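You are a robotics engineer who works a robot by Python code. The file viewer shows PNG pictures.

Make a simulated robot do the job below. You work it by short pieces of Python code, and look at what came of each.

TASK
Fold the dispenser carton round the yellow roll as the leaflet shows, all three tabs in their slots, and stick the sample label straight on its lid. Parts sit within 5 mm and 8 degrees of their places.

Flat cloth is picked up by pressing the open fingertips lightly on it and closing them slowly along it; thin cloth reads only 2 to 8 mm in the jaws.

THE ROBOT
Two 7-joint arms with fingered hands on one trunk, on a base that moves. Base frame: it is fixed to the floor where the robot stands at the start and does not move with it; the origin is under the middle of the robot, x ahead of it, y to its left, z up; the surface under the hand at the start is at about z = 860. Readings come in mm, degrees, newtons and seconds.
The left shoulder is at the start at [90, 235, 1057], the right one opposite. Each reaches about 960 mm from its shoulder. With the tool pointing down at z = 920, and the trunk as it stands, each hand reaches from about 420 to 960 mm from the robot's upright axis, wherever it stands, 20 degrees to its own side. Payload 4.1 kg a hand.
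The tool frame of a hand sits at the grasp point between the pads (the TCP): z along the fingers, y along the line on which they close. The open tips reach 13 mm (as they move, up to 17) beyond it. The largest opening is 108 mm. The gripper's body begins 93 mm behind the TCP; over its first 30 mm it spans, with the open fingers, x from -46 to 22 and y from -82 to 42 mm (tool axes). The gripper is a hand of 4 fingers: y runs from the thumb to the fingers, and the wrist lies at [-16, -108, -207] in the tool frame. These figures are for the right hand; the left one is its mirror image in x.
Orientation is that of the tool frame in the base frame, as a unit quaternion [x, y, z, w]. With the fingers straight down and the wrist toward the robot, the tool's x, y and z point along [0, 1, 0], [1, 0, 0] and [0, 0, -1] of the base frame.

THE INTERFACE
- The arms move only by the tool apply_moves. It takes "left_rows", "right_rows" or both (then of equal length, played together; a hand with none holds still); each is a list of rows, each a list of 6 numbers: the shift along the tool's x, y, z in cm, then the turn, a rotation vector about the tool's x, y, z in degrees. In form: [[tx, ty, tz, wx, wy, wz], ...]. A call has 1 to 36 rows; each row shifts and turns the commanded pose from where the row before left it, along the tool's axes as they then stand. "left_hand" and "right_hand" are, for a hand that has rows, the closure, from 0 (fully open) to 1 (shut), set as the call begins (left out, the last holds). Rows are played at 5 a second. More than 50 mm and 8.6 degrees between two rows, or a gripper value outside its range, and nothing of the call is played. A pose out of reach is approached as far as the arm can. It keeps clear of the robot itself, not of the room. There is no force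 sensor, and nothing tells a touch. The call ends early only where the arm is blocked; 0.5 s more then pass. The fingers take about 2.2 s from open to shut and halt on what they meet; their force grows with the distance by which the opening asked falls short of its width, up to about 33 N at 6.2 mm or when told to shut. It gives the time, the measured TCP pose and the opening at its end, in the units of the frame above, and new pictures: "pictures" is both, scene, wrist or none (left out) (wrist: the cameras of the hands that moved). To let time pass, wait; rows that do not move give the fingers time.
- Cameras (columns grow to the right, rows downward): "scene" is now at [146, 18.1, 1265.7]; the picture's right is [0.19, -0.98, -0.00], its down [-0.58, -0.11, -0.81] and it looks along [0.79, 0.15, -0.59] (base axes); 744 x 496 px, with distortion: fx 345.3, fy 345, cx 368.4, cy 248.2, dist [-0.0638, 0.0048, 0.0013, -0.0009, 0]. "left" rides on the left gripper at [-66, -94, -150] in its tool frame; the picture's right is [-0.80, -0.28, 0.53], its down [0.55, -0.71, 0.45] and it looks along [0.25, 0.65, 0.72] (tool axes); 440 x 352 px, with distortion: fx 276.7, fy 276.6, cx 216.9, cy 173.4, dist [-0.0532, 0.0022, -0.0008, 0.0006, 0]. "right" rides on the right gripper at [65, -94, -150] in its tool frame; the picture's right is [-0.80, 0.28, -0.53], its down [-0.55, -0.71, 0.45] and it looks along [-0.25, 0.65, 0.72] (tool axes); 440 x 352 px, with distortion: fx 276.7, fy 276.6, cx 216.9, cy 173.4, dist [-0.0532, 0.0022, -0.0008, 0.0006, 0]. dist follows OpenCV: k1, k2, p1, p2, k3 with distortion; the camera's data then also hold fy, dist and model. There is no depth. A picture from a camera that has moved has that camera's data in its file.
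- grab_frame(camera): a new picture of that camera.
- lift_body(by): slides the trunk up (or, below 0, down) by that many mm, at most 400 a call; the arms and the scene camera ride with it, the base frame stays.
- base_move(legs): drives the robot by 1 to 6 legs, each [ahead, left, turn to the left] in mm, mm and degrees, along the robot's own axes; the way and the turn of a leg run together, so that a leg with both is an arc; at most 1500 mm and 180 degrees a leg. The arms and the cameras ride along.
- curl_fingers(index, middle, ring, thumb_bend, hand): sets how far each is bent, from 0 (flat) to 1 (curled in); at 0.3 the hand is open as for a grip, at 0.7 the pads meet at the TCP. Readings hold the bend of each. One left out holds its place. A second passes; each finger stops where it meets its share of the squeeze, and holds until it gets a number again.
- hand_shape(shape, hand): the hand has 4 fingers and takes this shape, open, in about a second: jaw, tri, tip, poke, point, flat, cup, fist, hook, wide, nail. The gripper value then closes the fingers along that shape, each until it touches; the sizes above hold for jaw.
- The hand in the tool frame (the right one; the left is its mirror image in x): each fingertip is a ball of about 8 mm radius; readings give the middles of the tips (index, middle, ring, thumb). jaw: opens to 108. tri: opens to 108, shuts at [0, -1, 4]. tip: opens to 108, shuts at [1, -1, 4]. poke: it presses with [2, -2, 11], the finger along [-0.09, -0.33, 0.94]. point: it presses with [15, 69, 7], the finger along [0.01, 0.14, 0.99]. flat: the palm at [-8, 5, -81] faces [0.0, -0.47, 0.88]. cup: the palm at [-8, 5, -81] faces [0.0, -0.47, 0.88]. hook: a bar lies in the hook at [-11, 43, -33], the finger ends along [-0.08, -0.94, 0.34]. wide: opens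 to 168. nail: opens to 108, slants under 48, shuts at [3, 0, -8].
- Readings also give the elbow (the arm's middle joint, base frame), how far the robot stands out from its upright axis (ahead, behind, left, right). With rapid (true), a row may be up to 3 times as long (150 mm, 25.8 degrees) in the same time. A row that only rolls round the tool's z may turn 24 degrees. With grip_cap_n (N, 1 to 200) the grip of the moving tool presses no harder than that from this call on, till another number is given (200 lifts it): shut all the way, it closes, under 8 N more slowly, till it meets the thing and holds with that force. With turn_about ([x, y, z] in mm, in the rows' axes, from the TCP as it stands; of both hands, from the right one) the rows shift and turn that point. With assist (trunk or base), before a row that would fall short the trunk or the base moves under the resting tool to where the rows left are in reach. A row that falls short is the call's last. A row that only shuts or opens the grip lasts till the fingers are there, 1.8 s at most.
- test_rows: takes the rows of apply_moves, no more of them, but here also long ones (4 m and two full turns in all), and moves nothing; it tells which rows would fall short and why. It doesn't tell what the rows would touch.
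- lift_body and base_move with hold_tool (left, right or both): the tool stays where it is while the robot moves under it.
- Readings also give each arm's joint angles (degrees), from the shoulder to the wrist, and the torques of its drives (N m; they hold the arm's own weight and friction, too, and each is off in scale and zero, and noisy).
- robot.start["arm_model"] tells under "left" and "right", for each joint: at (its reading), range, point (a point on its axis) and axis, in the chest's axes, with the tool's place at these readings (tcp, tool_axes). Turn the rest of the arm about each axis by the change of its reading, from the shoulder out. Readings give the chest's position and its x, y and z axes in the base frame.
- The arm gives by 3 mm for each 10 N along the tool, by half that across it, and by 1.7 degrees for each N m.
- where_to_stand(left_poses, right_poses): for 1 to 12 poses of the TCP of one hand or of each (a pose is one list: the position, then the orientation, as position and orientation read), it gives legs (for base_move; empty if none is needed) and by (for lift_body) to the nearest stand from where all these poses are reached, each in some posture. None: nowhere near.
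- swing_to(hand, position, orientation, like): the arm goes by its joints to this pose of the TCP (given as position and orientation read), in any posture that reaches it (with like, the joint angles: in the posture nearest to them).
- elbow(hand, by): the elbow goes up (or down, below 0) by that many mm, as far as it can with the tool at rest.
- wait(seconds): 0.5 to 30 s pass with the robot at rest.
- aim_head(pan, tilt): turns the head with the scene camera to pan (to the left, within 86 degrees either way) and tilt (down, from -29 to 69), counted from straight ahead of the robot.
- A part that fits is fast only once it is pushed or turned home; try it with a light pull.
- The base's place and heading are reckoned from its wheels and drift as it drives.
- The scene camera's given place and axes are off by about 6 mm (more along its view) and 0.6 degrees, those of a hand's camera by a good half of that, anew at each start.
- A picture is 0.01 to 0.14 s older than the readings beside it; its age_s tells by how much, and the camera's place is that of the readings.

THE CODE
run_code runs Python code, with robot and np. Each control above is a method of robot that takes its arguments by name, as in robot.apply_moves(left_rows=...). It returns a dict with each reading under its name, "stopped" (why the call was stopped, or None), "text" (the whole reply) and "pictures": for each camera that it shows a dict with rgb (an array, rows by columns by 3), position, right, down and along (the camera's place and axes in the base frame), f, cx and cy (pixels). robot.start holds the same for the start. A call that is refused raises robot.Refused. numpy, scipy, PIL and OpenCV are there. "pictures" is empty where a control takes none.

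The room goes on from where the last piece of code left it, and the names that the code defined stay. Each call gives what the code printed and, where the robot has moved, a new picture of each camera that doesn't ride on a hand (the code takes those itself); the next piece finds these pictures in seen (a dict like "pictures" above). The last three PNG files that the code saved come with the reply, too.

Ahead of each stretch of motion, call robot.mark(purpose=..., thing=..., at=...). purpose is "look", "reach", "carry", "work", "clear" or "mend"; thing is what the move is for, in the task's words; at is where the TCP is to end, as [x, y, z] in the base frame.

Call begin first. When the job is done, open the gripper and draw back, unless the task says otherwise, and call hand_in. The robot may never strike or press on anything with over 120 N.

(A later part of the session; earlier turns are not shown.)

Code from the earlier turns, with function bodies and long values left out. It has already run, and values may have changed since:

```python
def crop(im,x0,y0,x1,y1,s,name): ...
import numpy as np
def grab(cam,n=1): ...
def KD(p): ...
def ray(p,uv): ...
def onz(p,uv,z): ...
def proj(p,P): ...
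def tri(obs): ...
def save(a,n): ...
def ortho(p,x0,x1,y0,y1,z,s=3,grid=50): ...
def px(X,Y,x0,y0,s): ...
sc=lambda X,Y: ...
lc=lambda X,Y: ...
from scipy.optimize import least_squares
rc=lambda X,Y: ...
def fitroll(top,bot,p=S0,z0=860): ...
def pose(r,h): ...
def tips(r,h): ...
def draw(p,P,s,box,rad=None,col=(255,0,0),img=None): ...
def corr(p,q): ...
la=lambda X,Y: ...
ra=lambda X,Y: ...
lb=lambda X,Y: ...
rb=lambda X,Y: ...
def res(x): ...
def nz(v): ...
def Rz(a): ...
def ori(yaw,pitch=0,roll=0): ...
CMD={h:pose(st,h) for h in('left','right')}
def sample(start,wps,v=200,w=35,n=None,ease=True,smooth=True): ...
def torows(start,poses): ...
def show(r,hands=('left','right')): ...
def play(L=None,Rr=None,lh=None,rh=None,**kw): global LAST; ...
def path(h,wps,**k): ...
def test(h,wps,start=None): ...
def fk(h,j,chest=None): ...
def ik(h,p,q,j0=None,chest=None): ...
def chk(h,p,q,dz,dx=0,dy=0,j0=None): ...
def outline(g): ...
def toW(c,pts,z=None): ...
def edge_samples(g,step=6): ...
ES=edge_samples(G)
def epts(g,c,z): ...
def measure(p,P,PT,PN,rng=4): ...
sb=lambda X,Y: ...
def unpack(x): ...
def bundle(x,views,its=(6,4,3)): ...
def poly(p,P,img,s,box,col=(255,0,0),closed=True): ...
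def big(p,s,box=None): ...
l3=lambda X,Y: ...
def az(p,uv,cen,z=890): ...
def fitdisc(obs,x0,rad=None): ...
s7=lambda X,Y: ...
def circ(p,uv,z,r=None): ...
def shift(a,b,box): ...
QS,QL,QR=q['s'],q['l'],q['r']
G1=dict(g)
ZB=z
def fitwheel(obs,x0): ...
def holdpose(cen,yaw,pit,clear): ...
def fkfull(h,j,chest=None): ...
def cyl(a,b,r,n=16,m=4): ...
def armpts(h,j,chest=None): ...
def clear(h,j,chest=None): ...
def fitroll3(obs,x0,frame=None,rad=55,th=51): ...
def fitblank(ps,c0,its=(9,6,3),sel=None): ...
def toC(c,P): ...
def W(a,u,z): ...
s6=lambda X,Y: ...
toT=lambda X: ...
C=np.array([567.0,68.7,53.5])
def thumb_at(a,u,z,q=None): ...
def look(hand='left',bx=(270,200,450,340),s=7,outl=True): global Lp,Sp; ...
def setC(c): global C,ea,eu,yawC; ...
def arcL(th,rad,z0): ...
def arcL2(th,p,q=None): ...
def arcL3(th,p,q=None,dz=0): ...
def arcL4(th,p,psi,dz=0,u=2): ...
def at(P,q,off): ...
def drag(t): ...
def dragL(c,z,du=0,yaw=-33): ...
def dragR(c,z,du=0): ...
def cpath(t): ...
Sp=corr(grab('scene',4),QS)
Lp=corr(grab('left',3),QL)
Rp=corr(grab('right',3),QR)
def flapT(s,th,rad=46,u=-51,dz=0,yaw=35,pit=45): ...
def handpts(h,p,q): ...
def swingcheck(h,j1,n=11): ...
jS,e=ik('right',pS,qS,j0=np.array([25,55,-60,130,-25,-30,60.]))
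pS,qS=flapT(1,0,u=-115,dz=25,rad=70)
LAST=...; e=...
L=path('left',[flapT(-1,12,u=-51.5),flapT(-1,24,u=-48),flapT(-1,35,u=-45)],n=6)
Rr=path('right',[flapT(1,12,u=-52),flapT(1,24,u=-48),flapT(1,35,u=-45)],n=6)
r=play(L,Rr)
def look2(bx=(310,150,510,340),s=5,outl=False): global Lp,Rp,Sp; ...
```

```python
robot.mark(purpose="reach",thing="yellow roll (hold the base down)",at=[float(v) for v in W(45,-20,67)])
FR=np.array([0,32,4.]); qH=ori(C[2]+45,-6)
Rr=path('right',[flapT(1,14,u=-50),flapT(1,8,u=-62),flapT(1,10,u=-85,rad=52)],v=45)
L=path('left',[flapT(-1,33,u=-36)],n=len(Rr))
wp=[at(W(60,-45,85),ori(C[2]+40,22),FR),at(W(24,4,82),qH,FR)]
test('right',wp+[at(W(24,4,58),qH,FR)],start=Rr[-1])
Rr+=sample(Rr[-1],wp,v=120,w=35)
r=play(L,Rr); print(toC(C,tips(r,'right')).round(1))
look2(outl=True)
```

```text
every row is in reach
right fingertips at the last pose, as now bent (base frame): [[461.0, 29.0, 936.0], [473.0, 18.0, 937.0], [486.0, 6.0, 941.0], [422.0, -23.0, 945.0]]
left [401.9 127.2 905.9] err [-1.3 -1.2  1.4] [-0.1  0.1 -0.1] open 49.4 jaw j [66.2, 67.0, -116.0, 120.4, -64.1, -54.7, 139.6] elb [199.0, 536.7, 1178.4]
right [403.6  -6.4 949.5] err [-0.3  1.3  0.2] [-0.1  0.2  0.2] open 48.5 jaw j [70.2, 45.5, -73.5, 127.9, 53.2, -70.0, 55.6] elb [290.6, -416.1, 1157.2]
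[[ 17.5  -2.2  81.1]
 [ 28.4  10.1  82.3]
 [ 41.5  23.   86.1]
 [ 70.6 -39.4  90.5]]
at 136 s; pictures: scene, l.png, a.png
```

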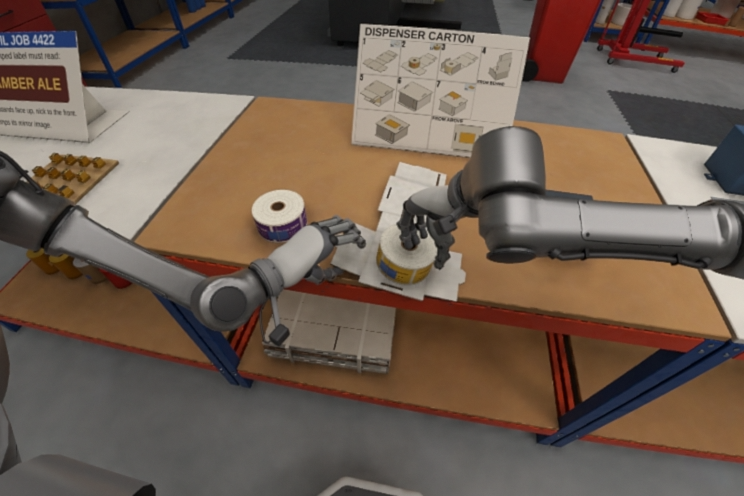

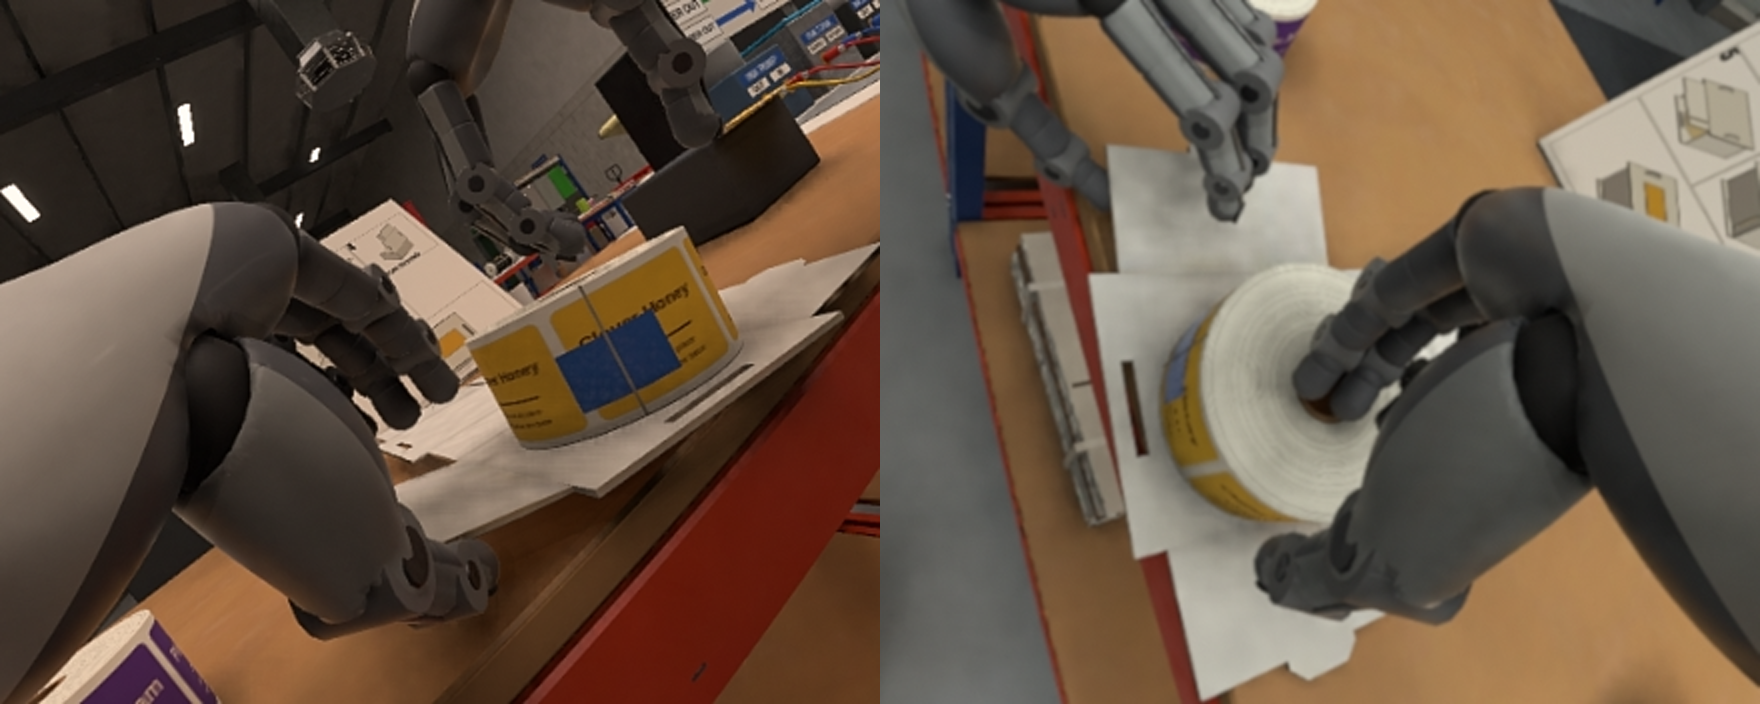

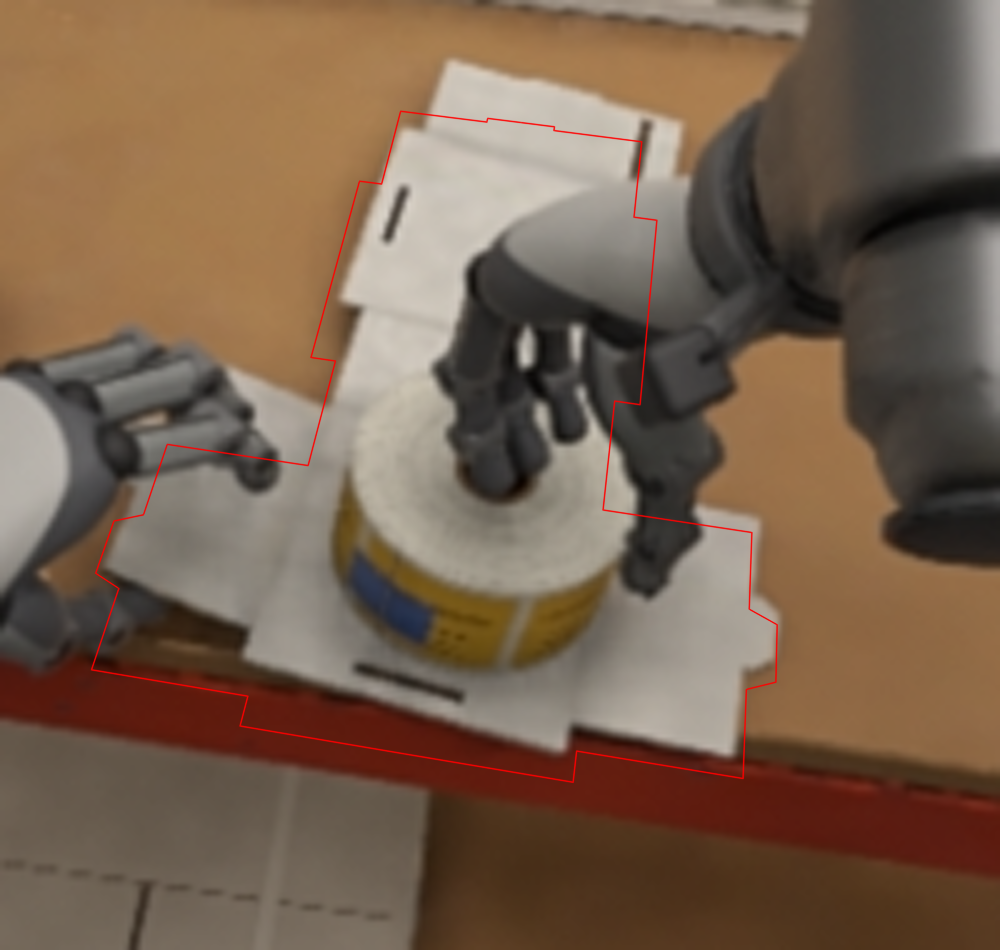

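```python
robot.mark(purpose="work",thing="carton's left side wall",at=[float(v) for v in flapT(-1,90)[0]])
r=play(None,path('right',[at(W(18,8,59),qH,FR)],v=25)); print(toC(C,tips(r,'right')).round(1))
look2(outl=True)
def selmask(f):
    o=outline(G1); i=np.array([e[0] for e in ES]); t=np.array([e[1] for e in ES])[:,None]; P=o[i]+t*(o[(i+1)%len(o)]-o[i]); return f(P[:,0],P[:,1])
noL=selmask(lambda a,u:(a>-62.5)|(u>70))
c=fitblank([Sp,Rp],[435,35,-3],its=(12,8,4),sel=noL)
```

```text
right [408.4   1.3 931.5] err [0.4 3.1 5.2] [ 0.5 -0.6  0.3] open 49.1 jaw j [68.3, 43.8, -74.5, 125.8, 49.8, -68.5, 55.2] elb [290.6, -411.1, 1138.8]
[[  8.9   0.9  64.8]
 [ 20.3  15.2  64.2]
 [ 33.6  27.8  68.7]
 [ 62.9 -34.7  71.9]]
blank [440.   37.7  -4.2] 143 0.23
at 138 s; pictures: scene, l.png, a.png
```

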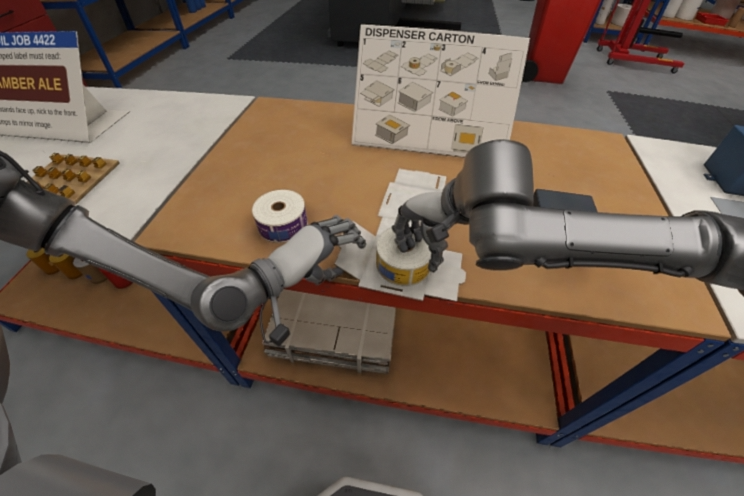

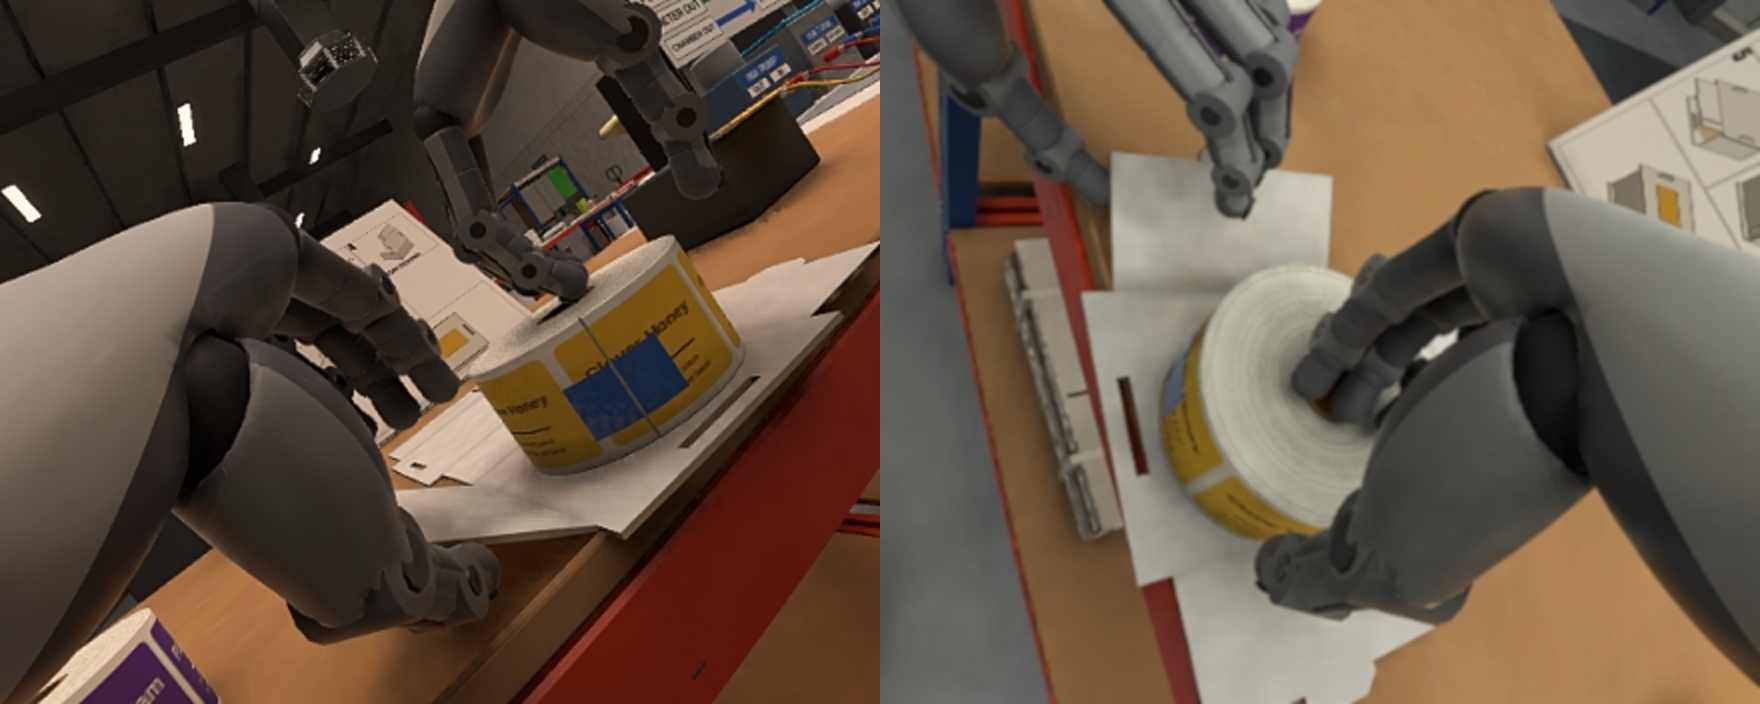

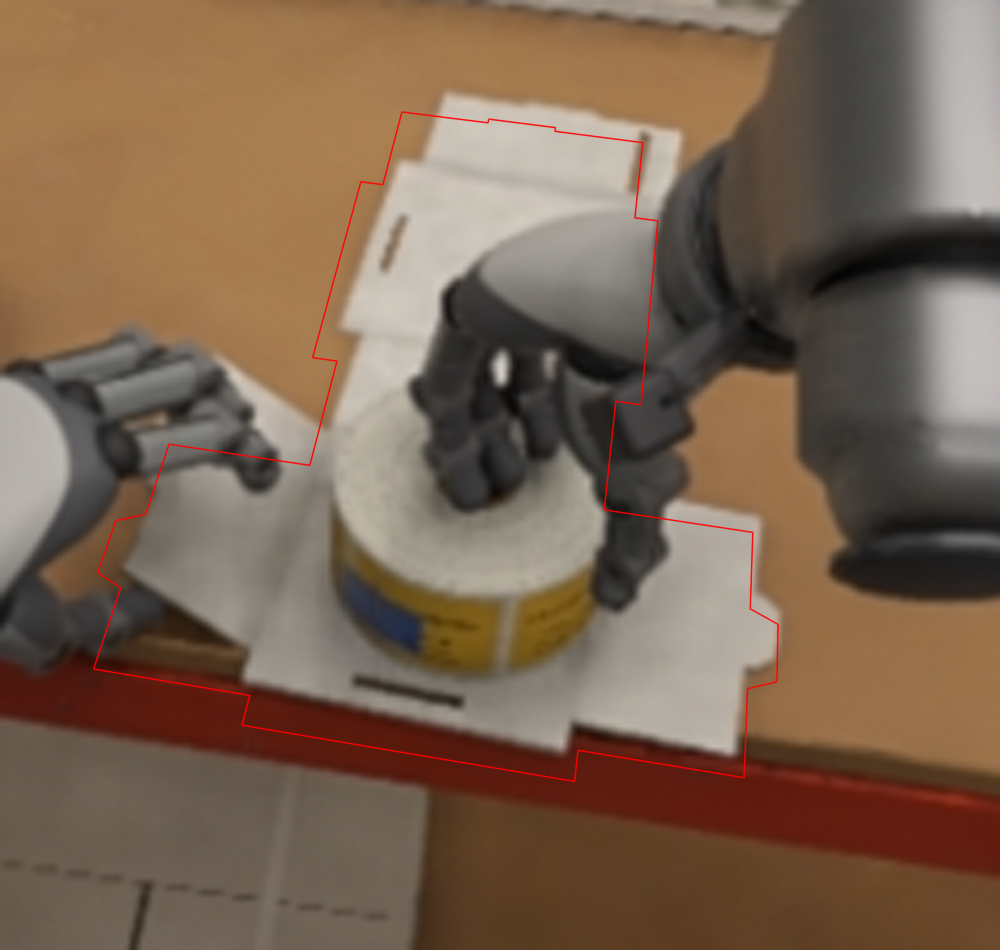

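```python
setC(c)
wp=[flapT(-1,32,u=-50,yaw=30),flapT(-1,40,u=-40,yaw=26),flapT(-1,60,u=-38,yaw=20),flapT(-1,80,u=-38,yaw=15),flapT(-1,104,u=-38,yaw=12)]
test('left',wp)
r=play(path('left',wp,v=40)); print(toC(C,tips(r,'left')).round(1))
look2(outl=True)
```

```text
every row is in reach
left fingertips at the last pose, as now bent (base frame): [[447.0, 74.0, 957.0], [452.0, 92.0, 956.0], [456.0, 109.0, 959.0], [405.0, 99.0, 910.0]]
left [424.   90.4 935.3] err [-1.9  0.2  1.5] [-0.1 -0.1  0. ] open 49.7 jaw j [65.9, 53.9, -111.4, 129.0, -37.4, -82.7, 119.6] elb [248.6, 476.7, 1134.1]
[[-37.7   3.6  95.9]
 [-55.6   7.1  95.1]
 [-73.1   9.2  98.1]
 [-59.  -39.3  49.9]]
at 141 s; pictures: scene, l.png, a.png
```

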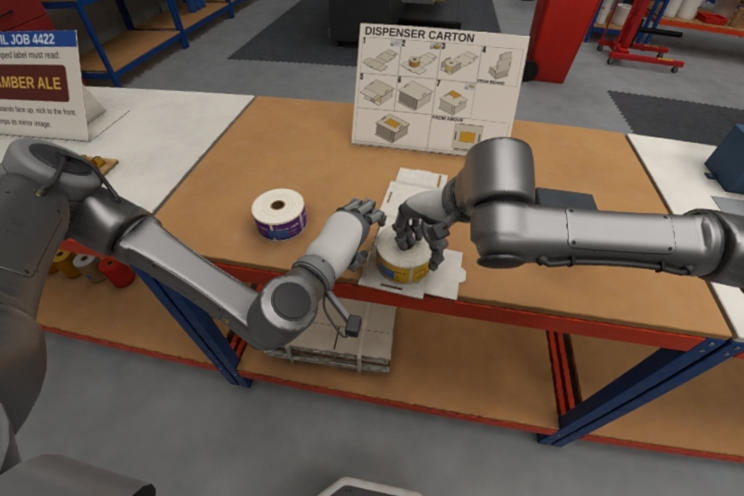

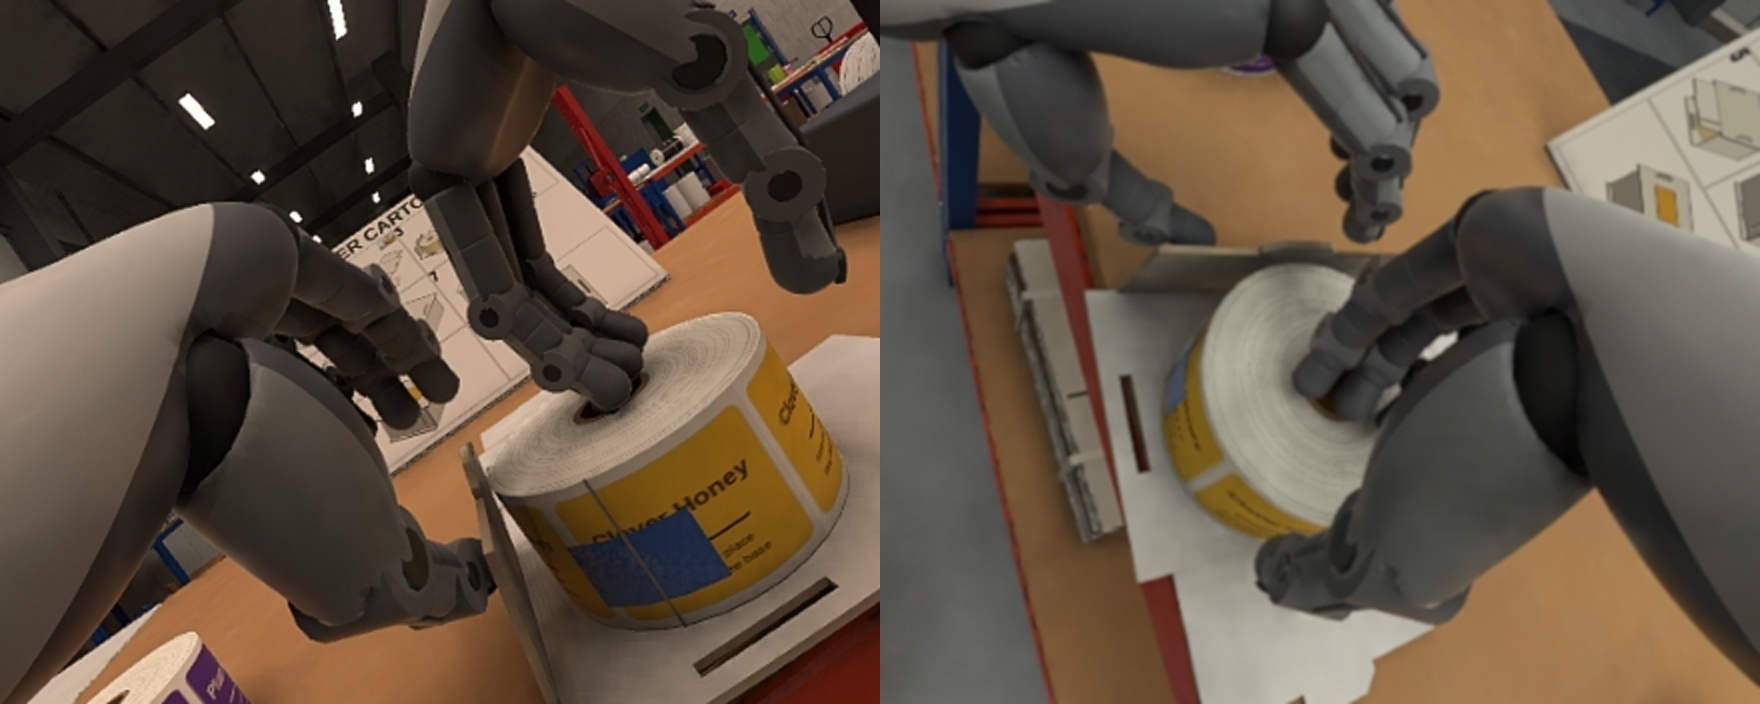

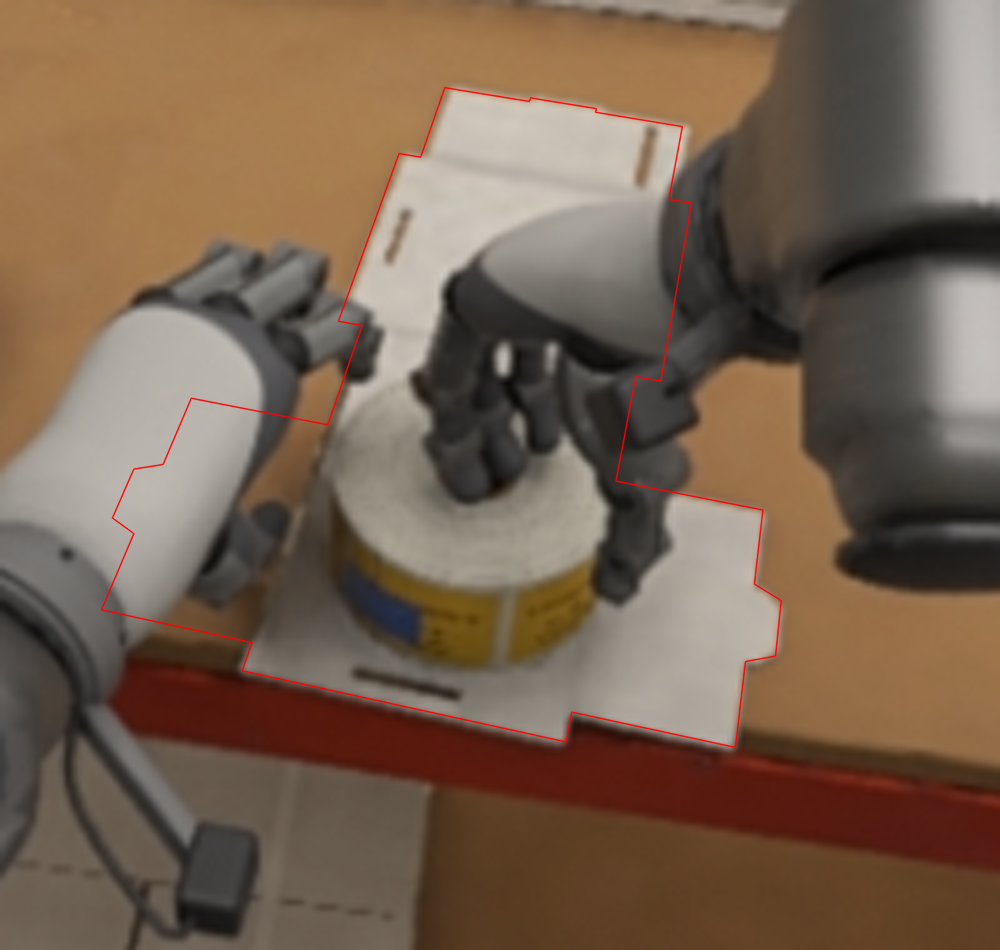

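```python
HW=61.3; TK=3.0; ZT=859.8
def panels(an,side=1):
    "an=(thL,thR,t1,t2,t3); side=+1 inner face, -1 outer, 0 mid; returns dict of (a,u,z) polygons"
    g=G1; o={}; h=side*TK/2; sd=g['sd']; w=HW; d=61.0
    o['base']=np.array([(-w,-72,TK/2+h),(w,-72,TK/2+h),(w,d,TK/2+h),(-w,d,TK/2+h)])
    o['bslot']=np.array([(-21,-64,TK/2+h),(21,-64,TK/2+h),(21,-58.7,TK/2+h),(-21,-58.7,TK/2+h)])
    wall=[(0,-sd),(60,-sd),(60,-19),(63,-19),(71,-12),(71,12),(63,19),(60,19),(60,sd),(0,sd)]
    for k,s,th in(('L',-1,an[0]),('R',1,an[1])):
        t=np.radians(th); o[k]=np.array([(s*(w+r*np.cos(t)-h*np.sin(t)),u,TK/2+r*np.sin(t)+h*np.cos(t)) for r,u in wall])
    P=np.array([d,TK/2]); t=0
    for k,L,dth,pl in(('back',60.5,an[2],[[(-w,0),(w,0),(w,60.5),(-w,60.5)]]),
                      ('lid',124.3,an[3],[[(-72,0),(72,0),(72,124.3),(-72,124.3)],[(-64,40),(-58.7,40),(-58.7,82),(-64,82)],[(64,40),(58.7,40),(58.7,82),(64,82)]]),
                      ('front',59.6,an[4],[[(-w,0),(w,0),(w,59.6),(19,59.6),(19,62.7),(-19,62.7),(-19,59.6),(-w,59.6)]])):
        t+=np.radians(dth); e=np.array([np.cos(t),np.sin(t)]); n=np.array([-e[1],e[0]])
        for i,pp in enumerate(pl): o[k+(str(i) if i else '')]=np.array([(a,*(P+r*e+h*n)) for a,r in pp])
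        P=P+L*e
    return o
def dense(P,n=6):
    return np.concatenate([np.linspace(P[i],P[(i+1)%len(P)],n,endpoint=False) for i in range(len(P))])
def overlay(p,an,s,bx=None,side=1,keys=None,c=None):
    bx=bx or (0,0,p['rgb'].shape[1],p['rgb'].shape[0]); im=big(p,s,bx)
    for k,P in panels(an,side).items():
        if keys is None or k in keys: im=poly(p,toW(C if c is None else c,dense(P)),im,s,bx)
    return im
def wallang(p,uv,s,r,u,side=1):
    "angle of a side wall from one known point (radius r, at u) seen at uv"
    th=np.arange(0,130,.1); t=np.radians(th); h=side*TK/2
    P=toW(C,np.c_[s*(HW+r*np.cos(t)-h*np.sin(t)),np.full_like(t,u),TK/2+r*np.sin(t)+h*np.cos(t)])
    d=np.linalg.norm(proj(p,P)-uv,axis=1); return round(th[d.argmin()],1),round(d.min(),1)
C_=fitblank([Sp,Rp],C,its=(4,3),sel=noL); setC(C_)
print(wallang(Rp,px(1158-880,246,0,0,2),-1,60,-58.6,0))
r=play(path('left',[flapT(-1,112,u=-38,yaw=12)],v=20)); print(toC(C,tips(r,'left'))[3].round(1))
RpA=corr(grab('right',3),QR)
r=play(path('left',[flapT(-1,90,u=-38,yaw=12),flapT(-1,62,u=-40,yaw=14)],v=50)); print(toC(C,tips(r,'left'))[3].round(1))
look2()
save(np.hstack([overlay(RpA,(108,0,0,0,0),4,(60,60,280,320),keys=['L','base','bslot']),overlay(Rp,(90,0,0,0,0),4,(60,60,280,320),keys=['L','base','bslot'])]),'z.png')
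```

```text
blank [441.   37.4  -4.8] 113 0.25
(np.float64(102.1), np.float64(0.2))
left [426.5  87.  937. ] err [-0.4  3.5  4.2] [ 0.3 -0.   0.1] open 50.3 jaw j [66.2, 53.6, -111.2, 128.8, -37.0, -82.0, 119.0] elb [249.8, 473.7, 1134.5]
[-56.1 -38.1  51.9]
left [427.8 120.7 925.4] err [ 0.  -0.6  2.3] [ 0.1  0.1 -0. ] open 50.2 jaw j [64.4, 59.9, -112.4, 126.6, -43.6, -74.4, 124.0] elb [223.4, 503.3, 1145.8]
[-90.4 -39.4  40.3]
at 143 s; pictures: scene, l.png, a.png, z.png
```

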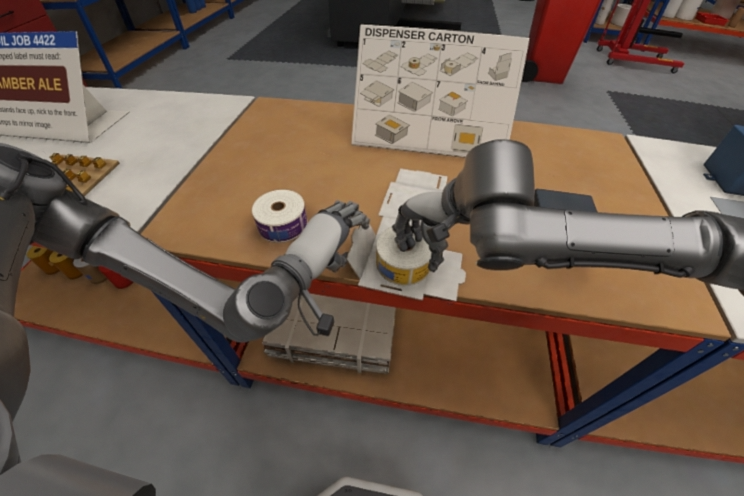

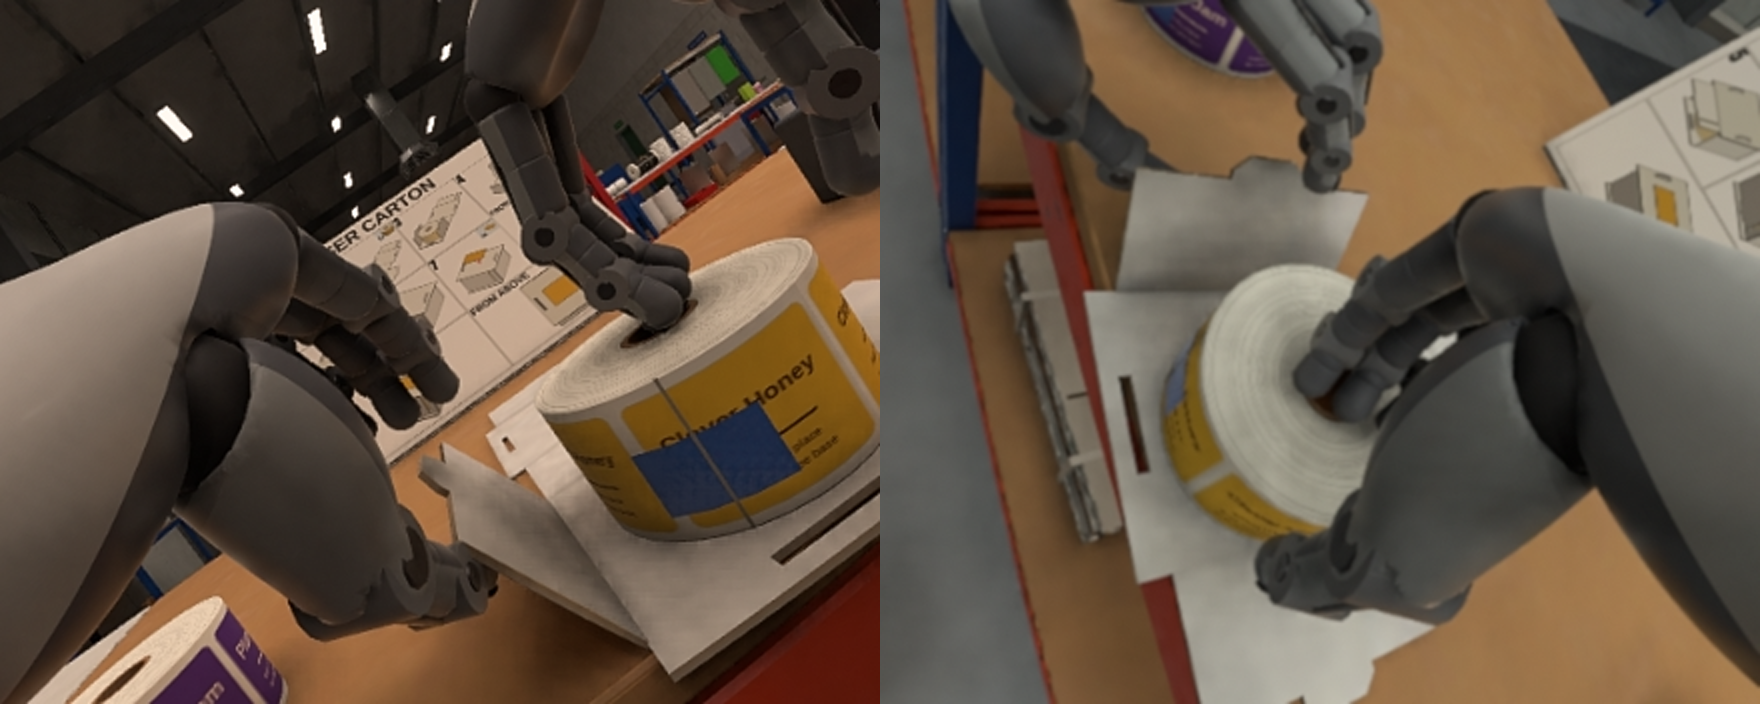

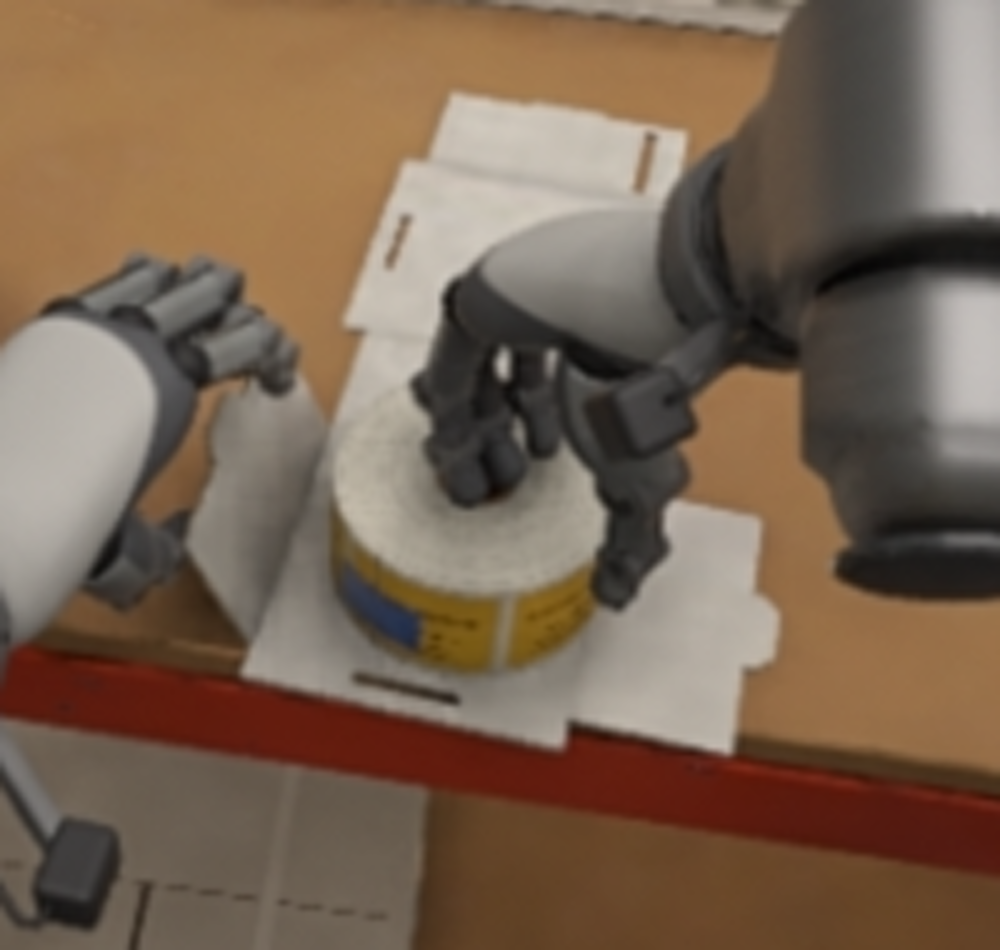

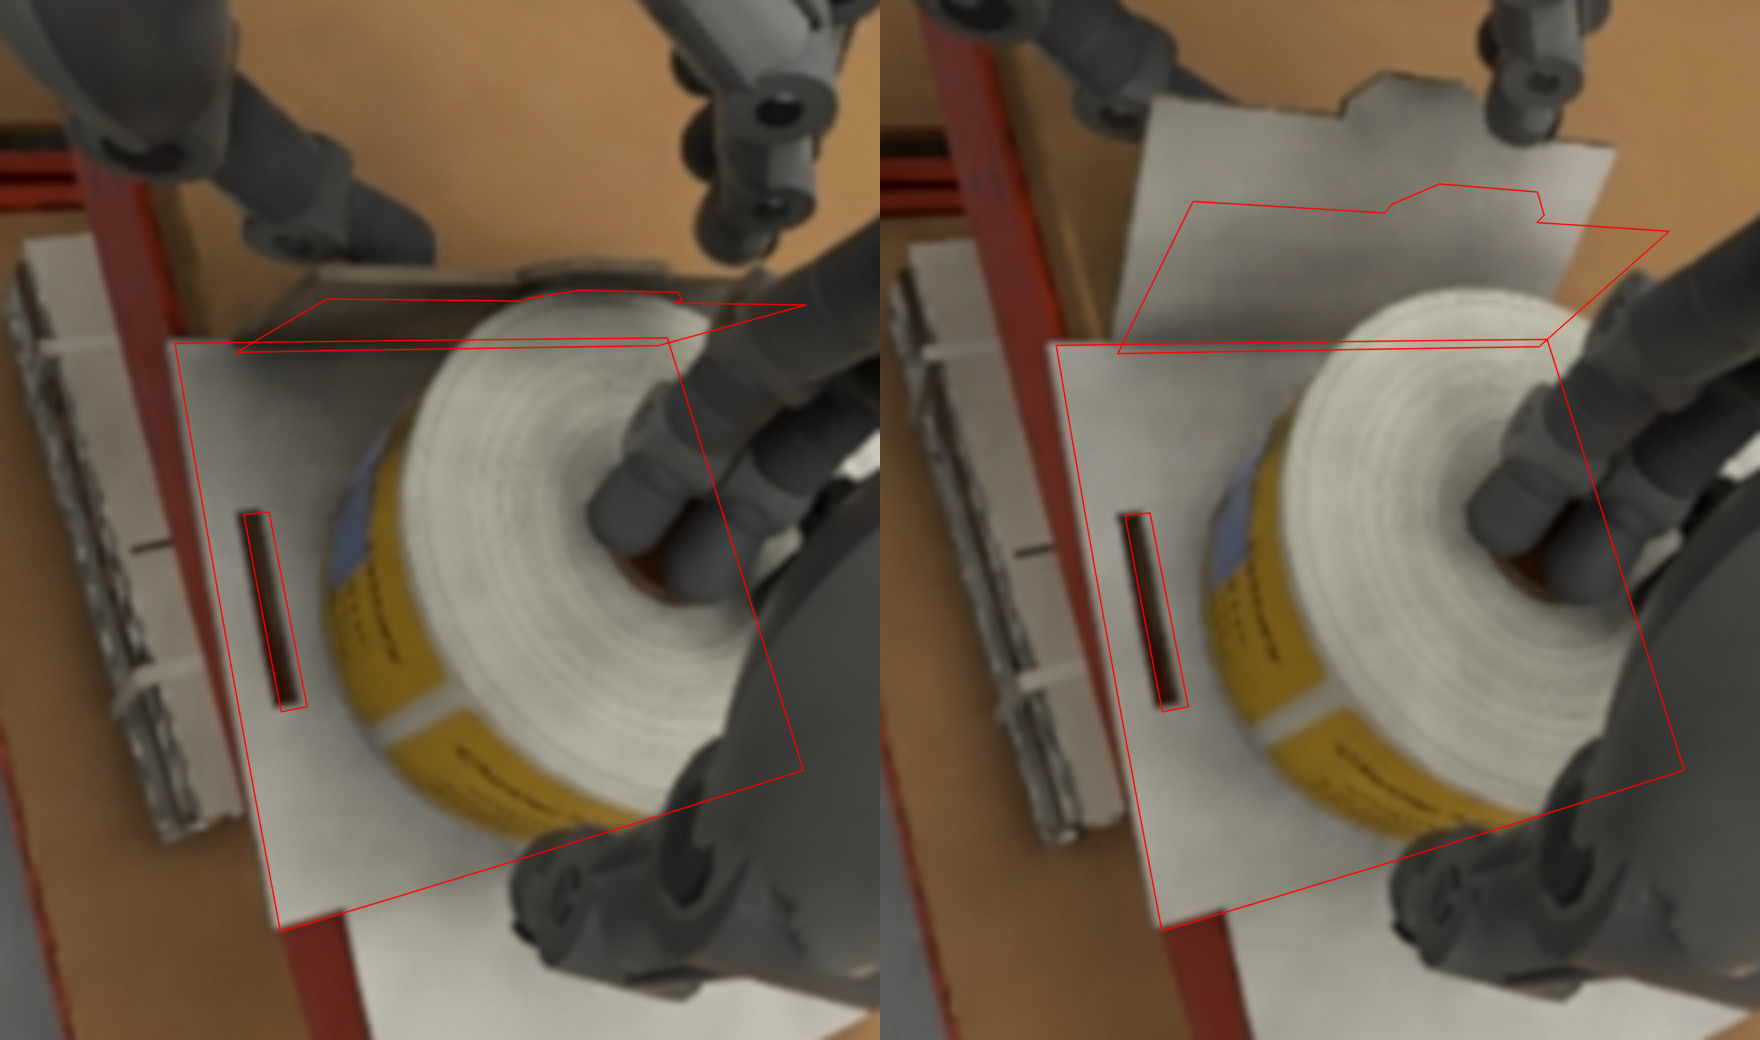

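```python
print(wallang(Rp,px(1155-880,97,60,60,4),-1,60,-58.6,1))
r=play(path('left',[flapT(-1,45,u=-42,yaw=16),flapT(-1,30,u=-42,yaw=18)],v=40)); print(toC(C,tips(r,'left'))[3].round(1))
look2()
```

```text
(np.float64(62.2), np.float64(0.4))
left [425.8 136.1 904.3] err [-0.5  1.2  2.3] [-0.2 -0.3  0.1] open 50.4 jaw j [64.0, 62.8, -114.3, 123.3, -50.3, -68.1, 129.6] elb [211.0, 514.9, 1151.7]
[-106.7  -41.9   19. ]
at 145 s; pictures: scene, l.png, a.png
```

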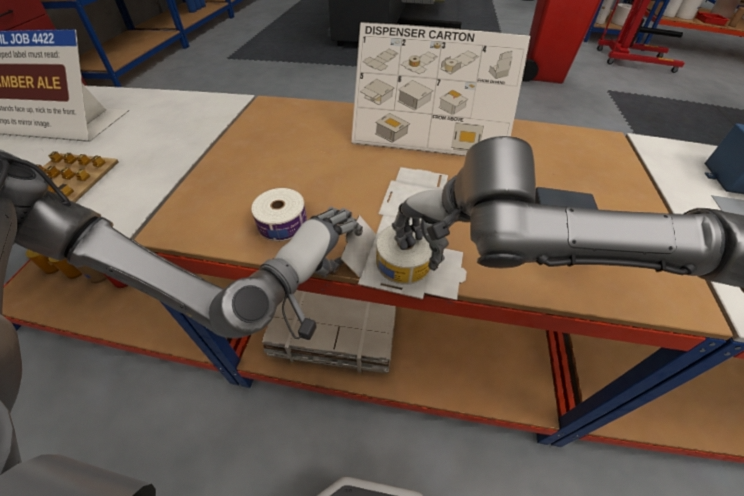

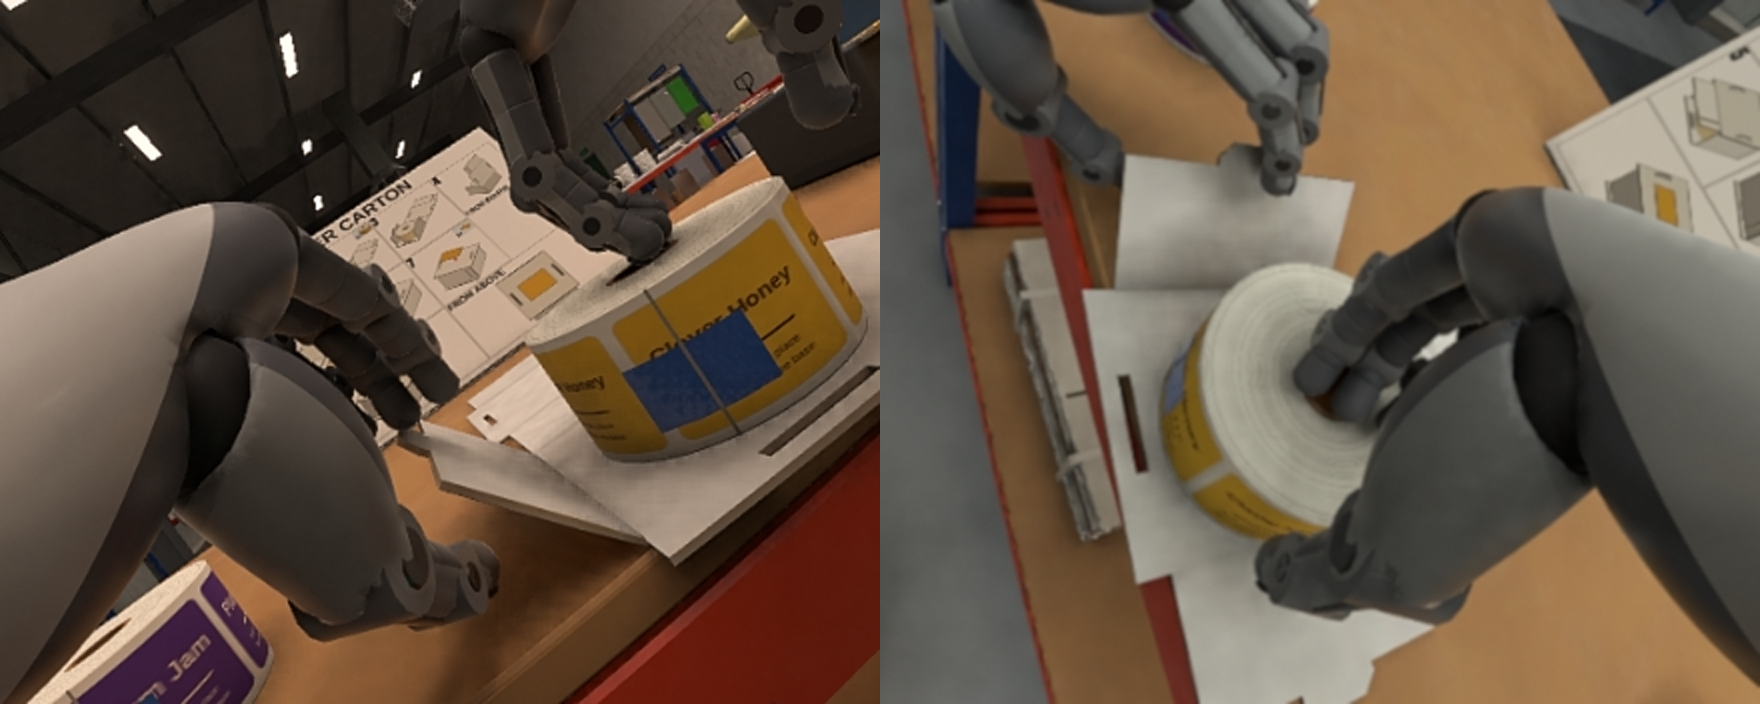

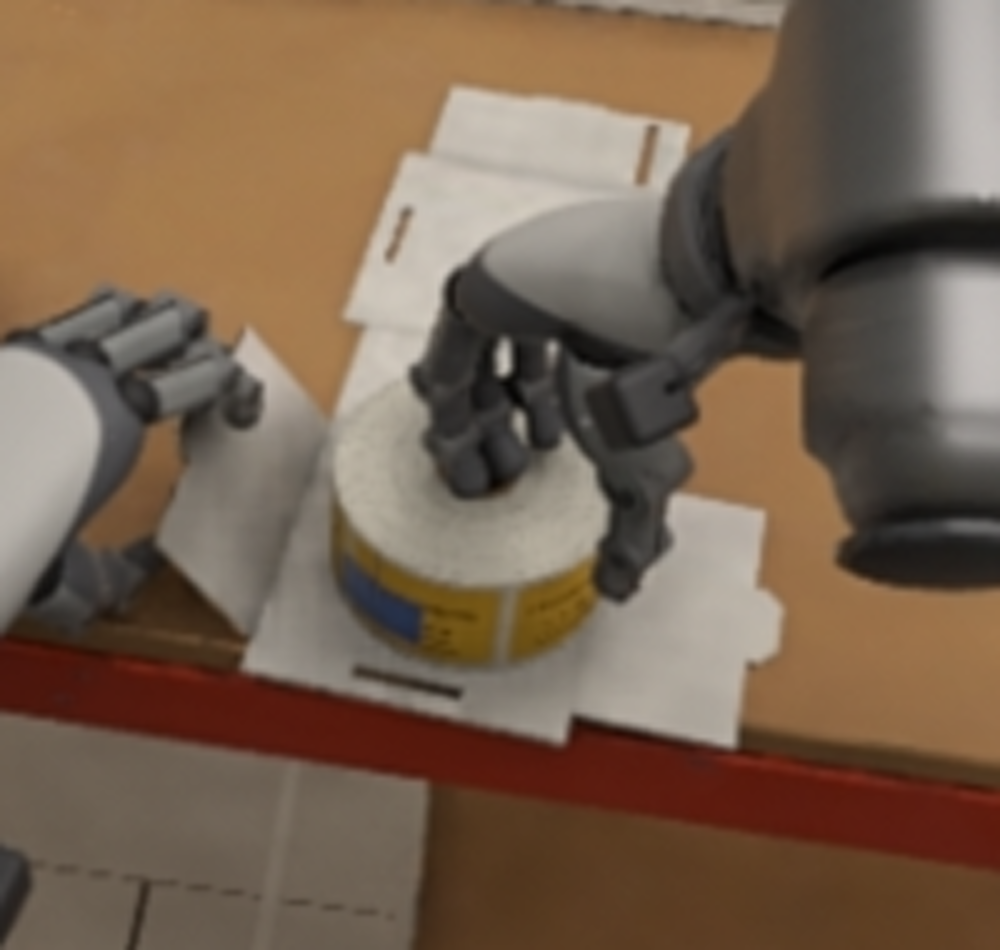

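```python
r2=lambda X,Y:px(X-880,Y,0,0,2); l2=lambda X,Y:px(X,Y,0,0,2); s5=lambda X,Y:px(X,Y,310,150,5)
print(wallang(Rp,r2(1127,155),-1,60,-58.6,1))
noL2=selmask(lambda a,u:((a>-62.5)|(u>70)))
cR=fitblank([Rp],C,its=(4,3),sel=noL2); cS=fitblank([Sp],C,its=(4,3),sel=noL2)
def fitrollC(p,top,bot,c):
    def f(q):
        o=[]
        for uv,z in((top,q[2]),(bot,ZT+TK)):
            if len(uv): a=onz(p,uv,z); o.append(np.hypot(a[:,0]-q[0],a[:,1]-q[1])-54.8)
        return np.concatenate(o+[[(q[2]-915)*.5]])
    s=least_squares(f,[c[0],c[1],915]); return toC(c,s.x).round(1)[0],np.abs(s.fun).max().round(1)
print(fitrollC(Rp,[r2(*a) for a in [(1352,275),(1310,262),(1260,272),(1220,310),(1202,370),(1210,440),(1245,492),(1300,525)]],[r2(*a) for a in [(1162,410),(1170,460),(1200,505),(1250,537)]],cR))
print(fitrollC(Sp,[s5(*a) for a in [(333,470),(345,520),(400,570),(480,587),(560,570),(350,415)]],[s5(*a) for a in [(335,570),(380,635),(470,667),(560,645)]],cS))
save(ortho(Sp,340,520,-130,180,863,s=4,grid=20),'a.png')
```

```text
(np.float64(50.5), np.float64(0.3))
blank [440.2  38.4  -4.6] 33 0.16
blank [439.1  37.3  -4.8] 105 0.15
(array([10. ,  3.7, 54.7]), np.float64(3.3))
(array([ 9.4,  5. , 51.9]), np.float64(1.8))
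at 145 s; pictures: a.png
```

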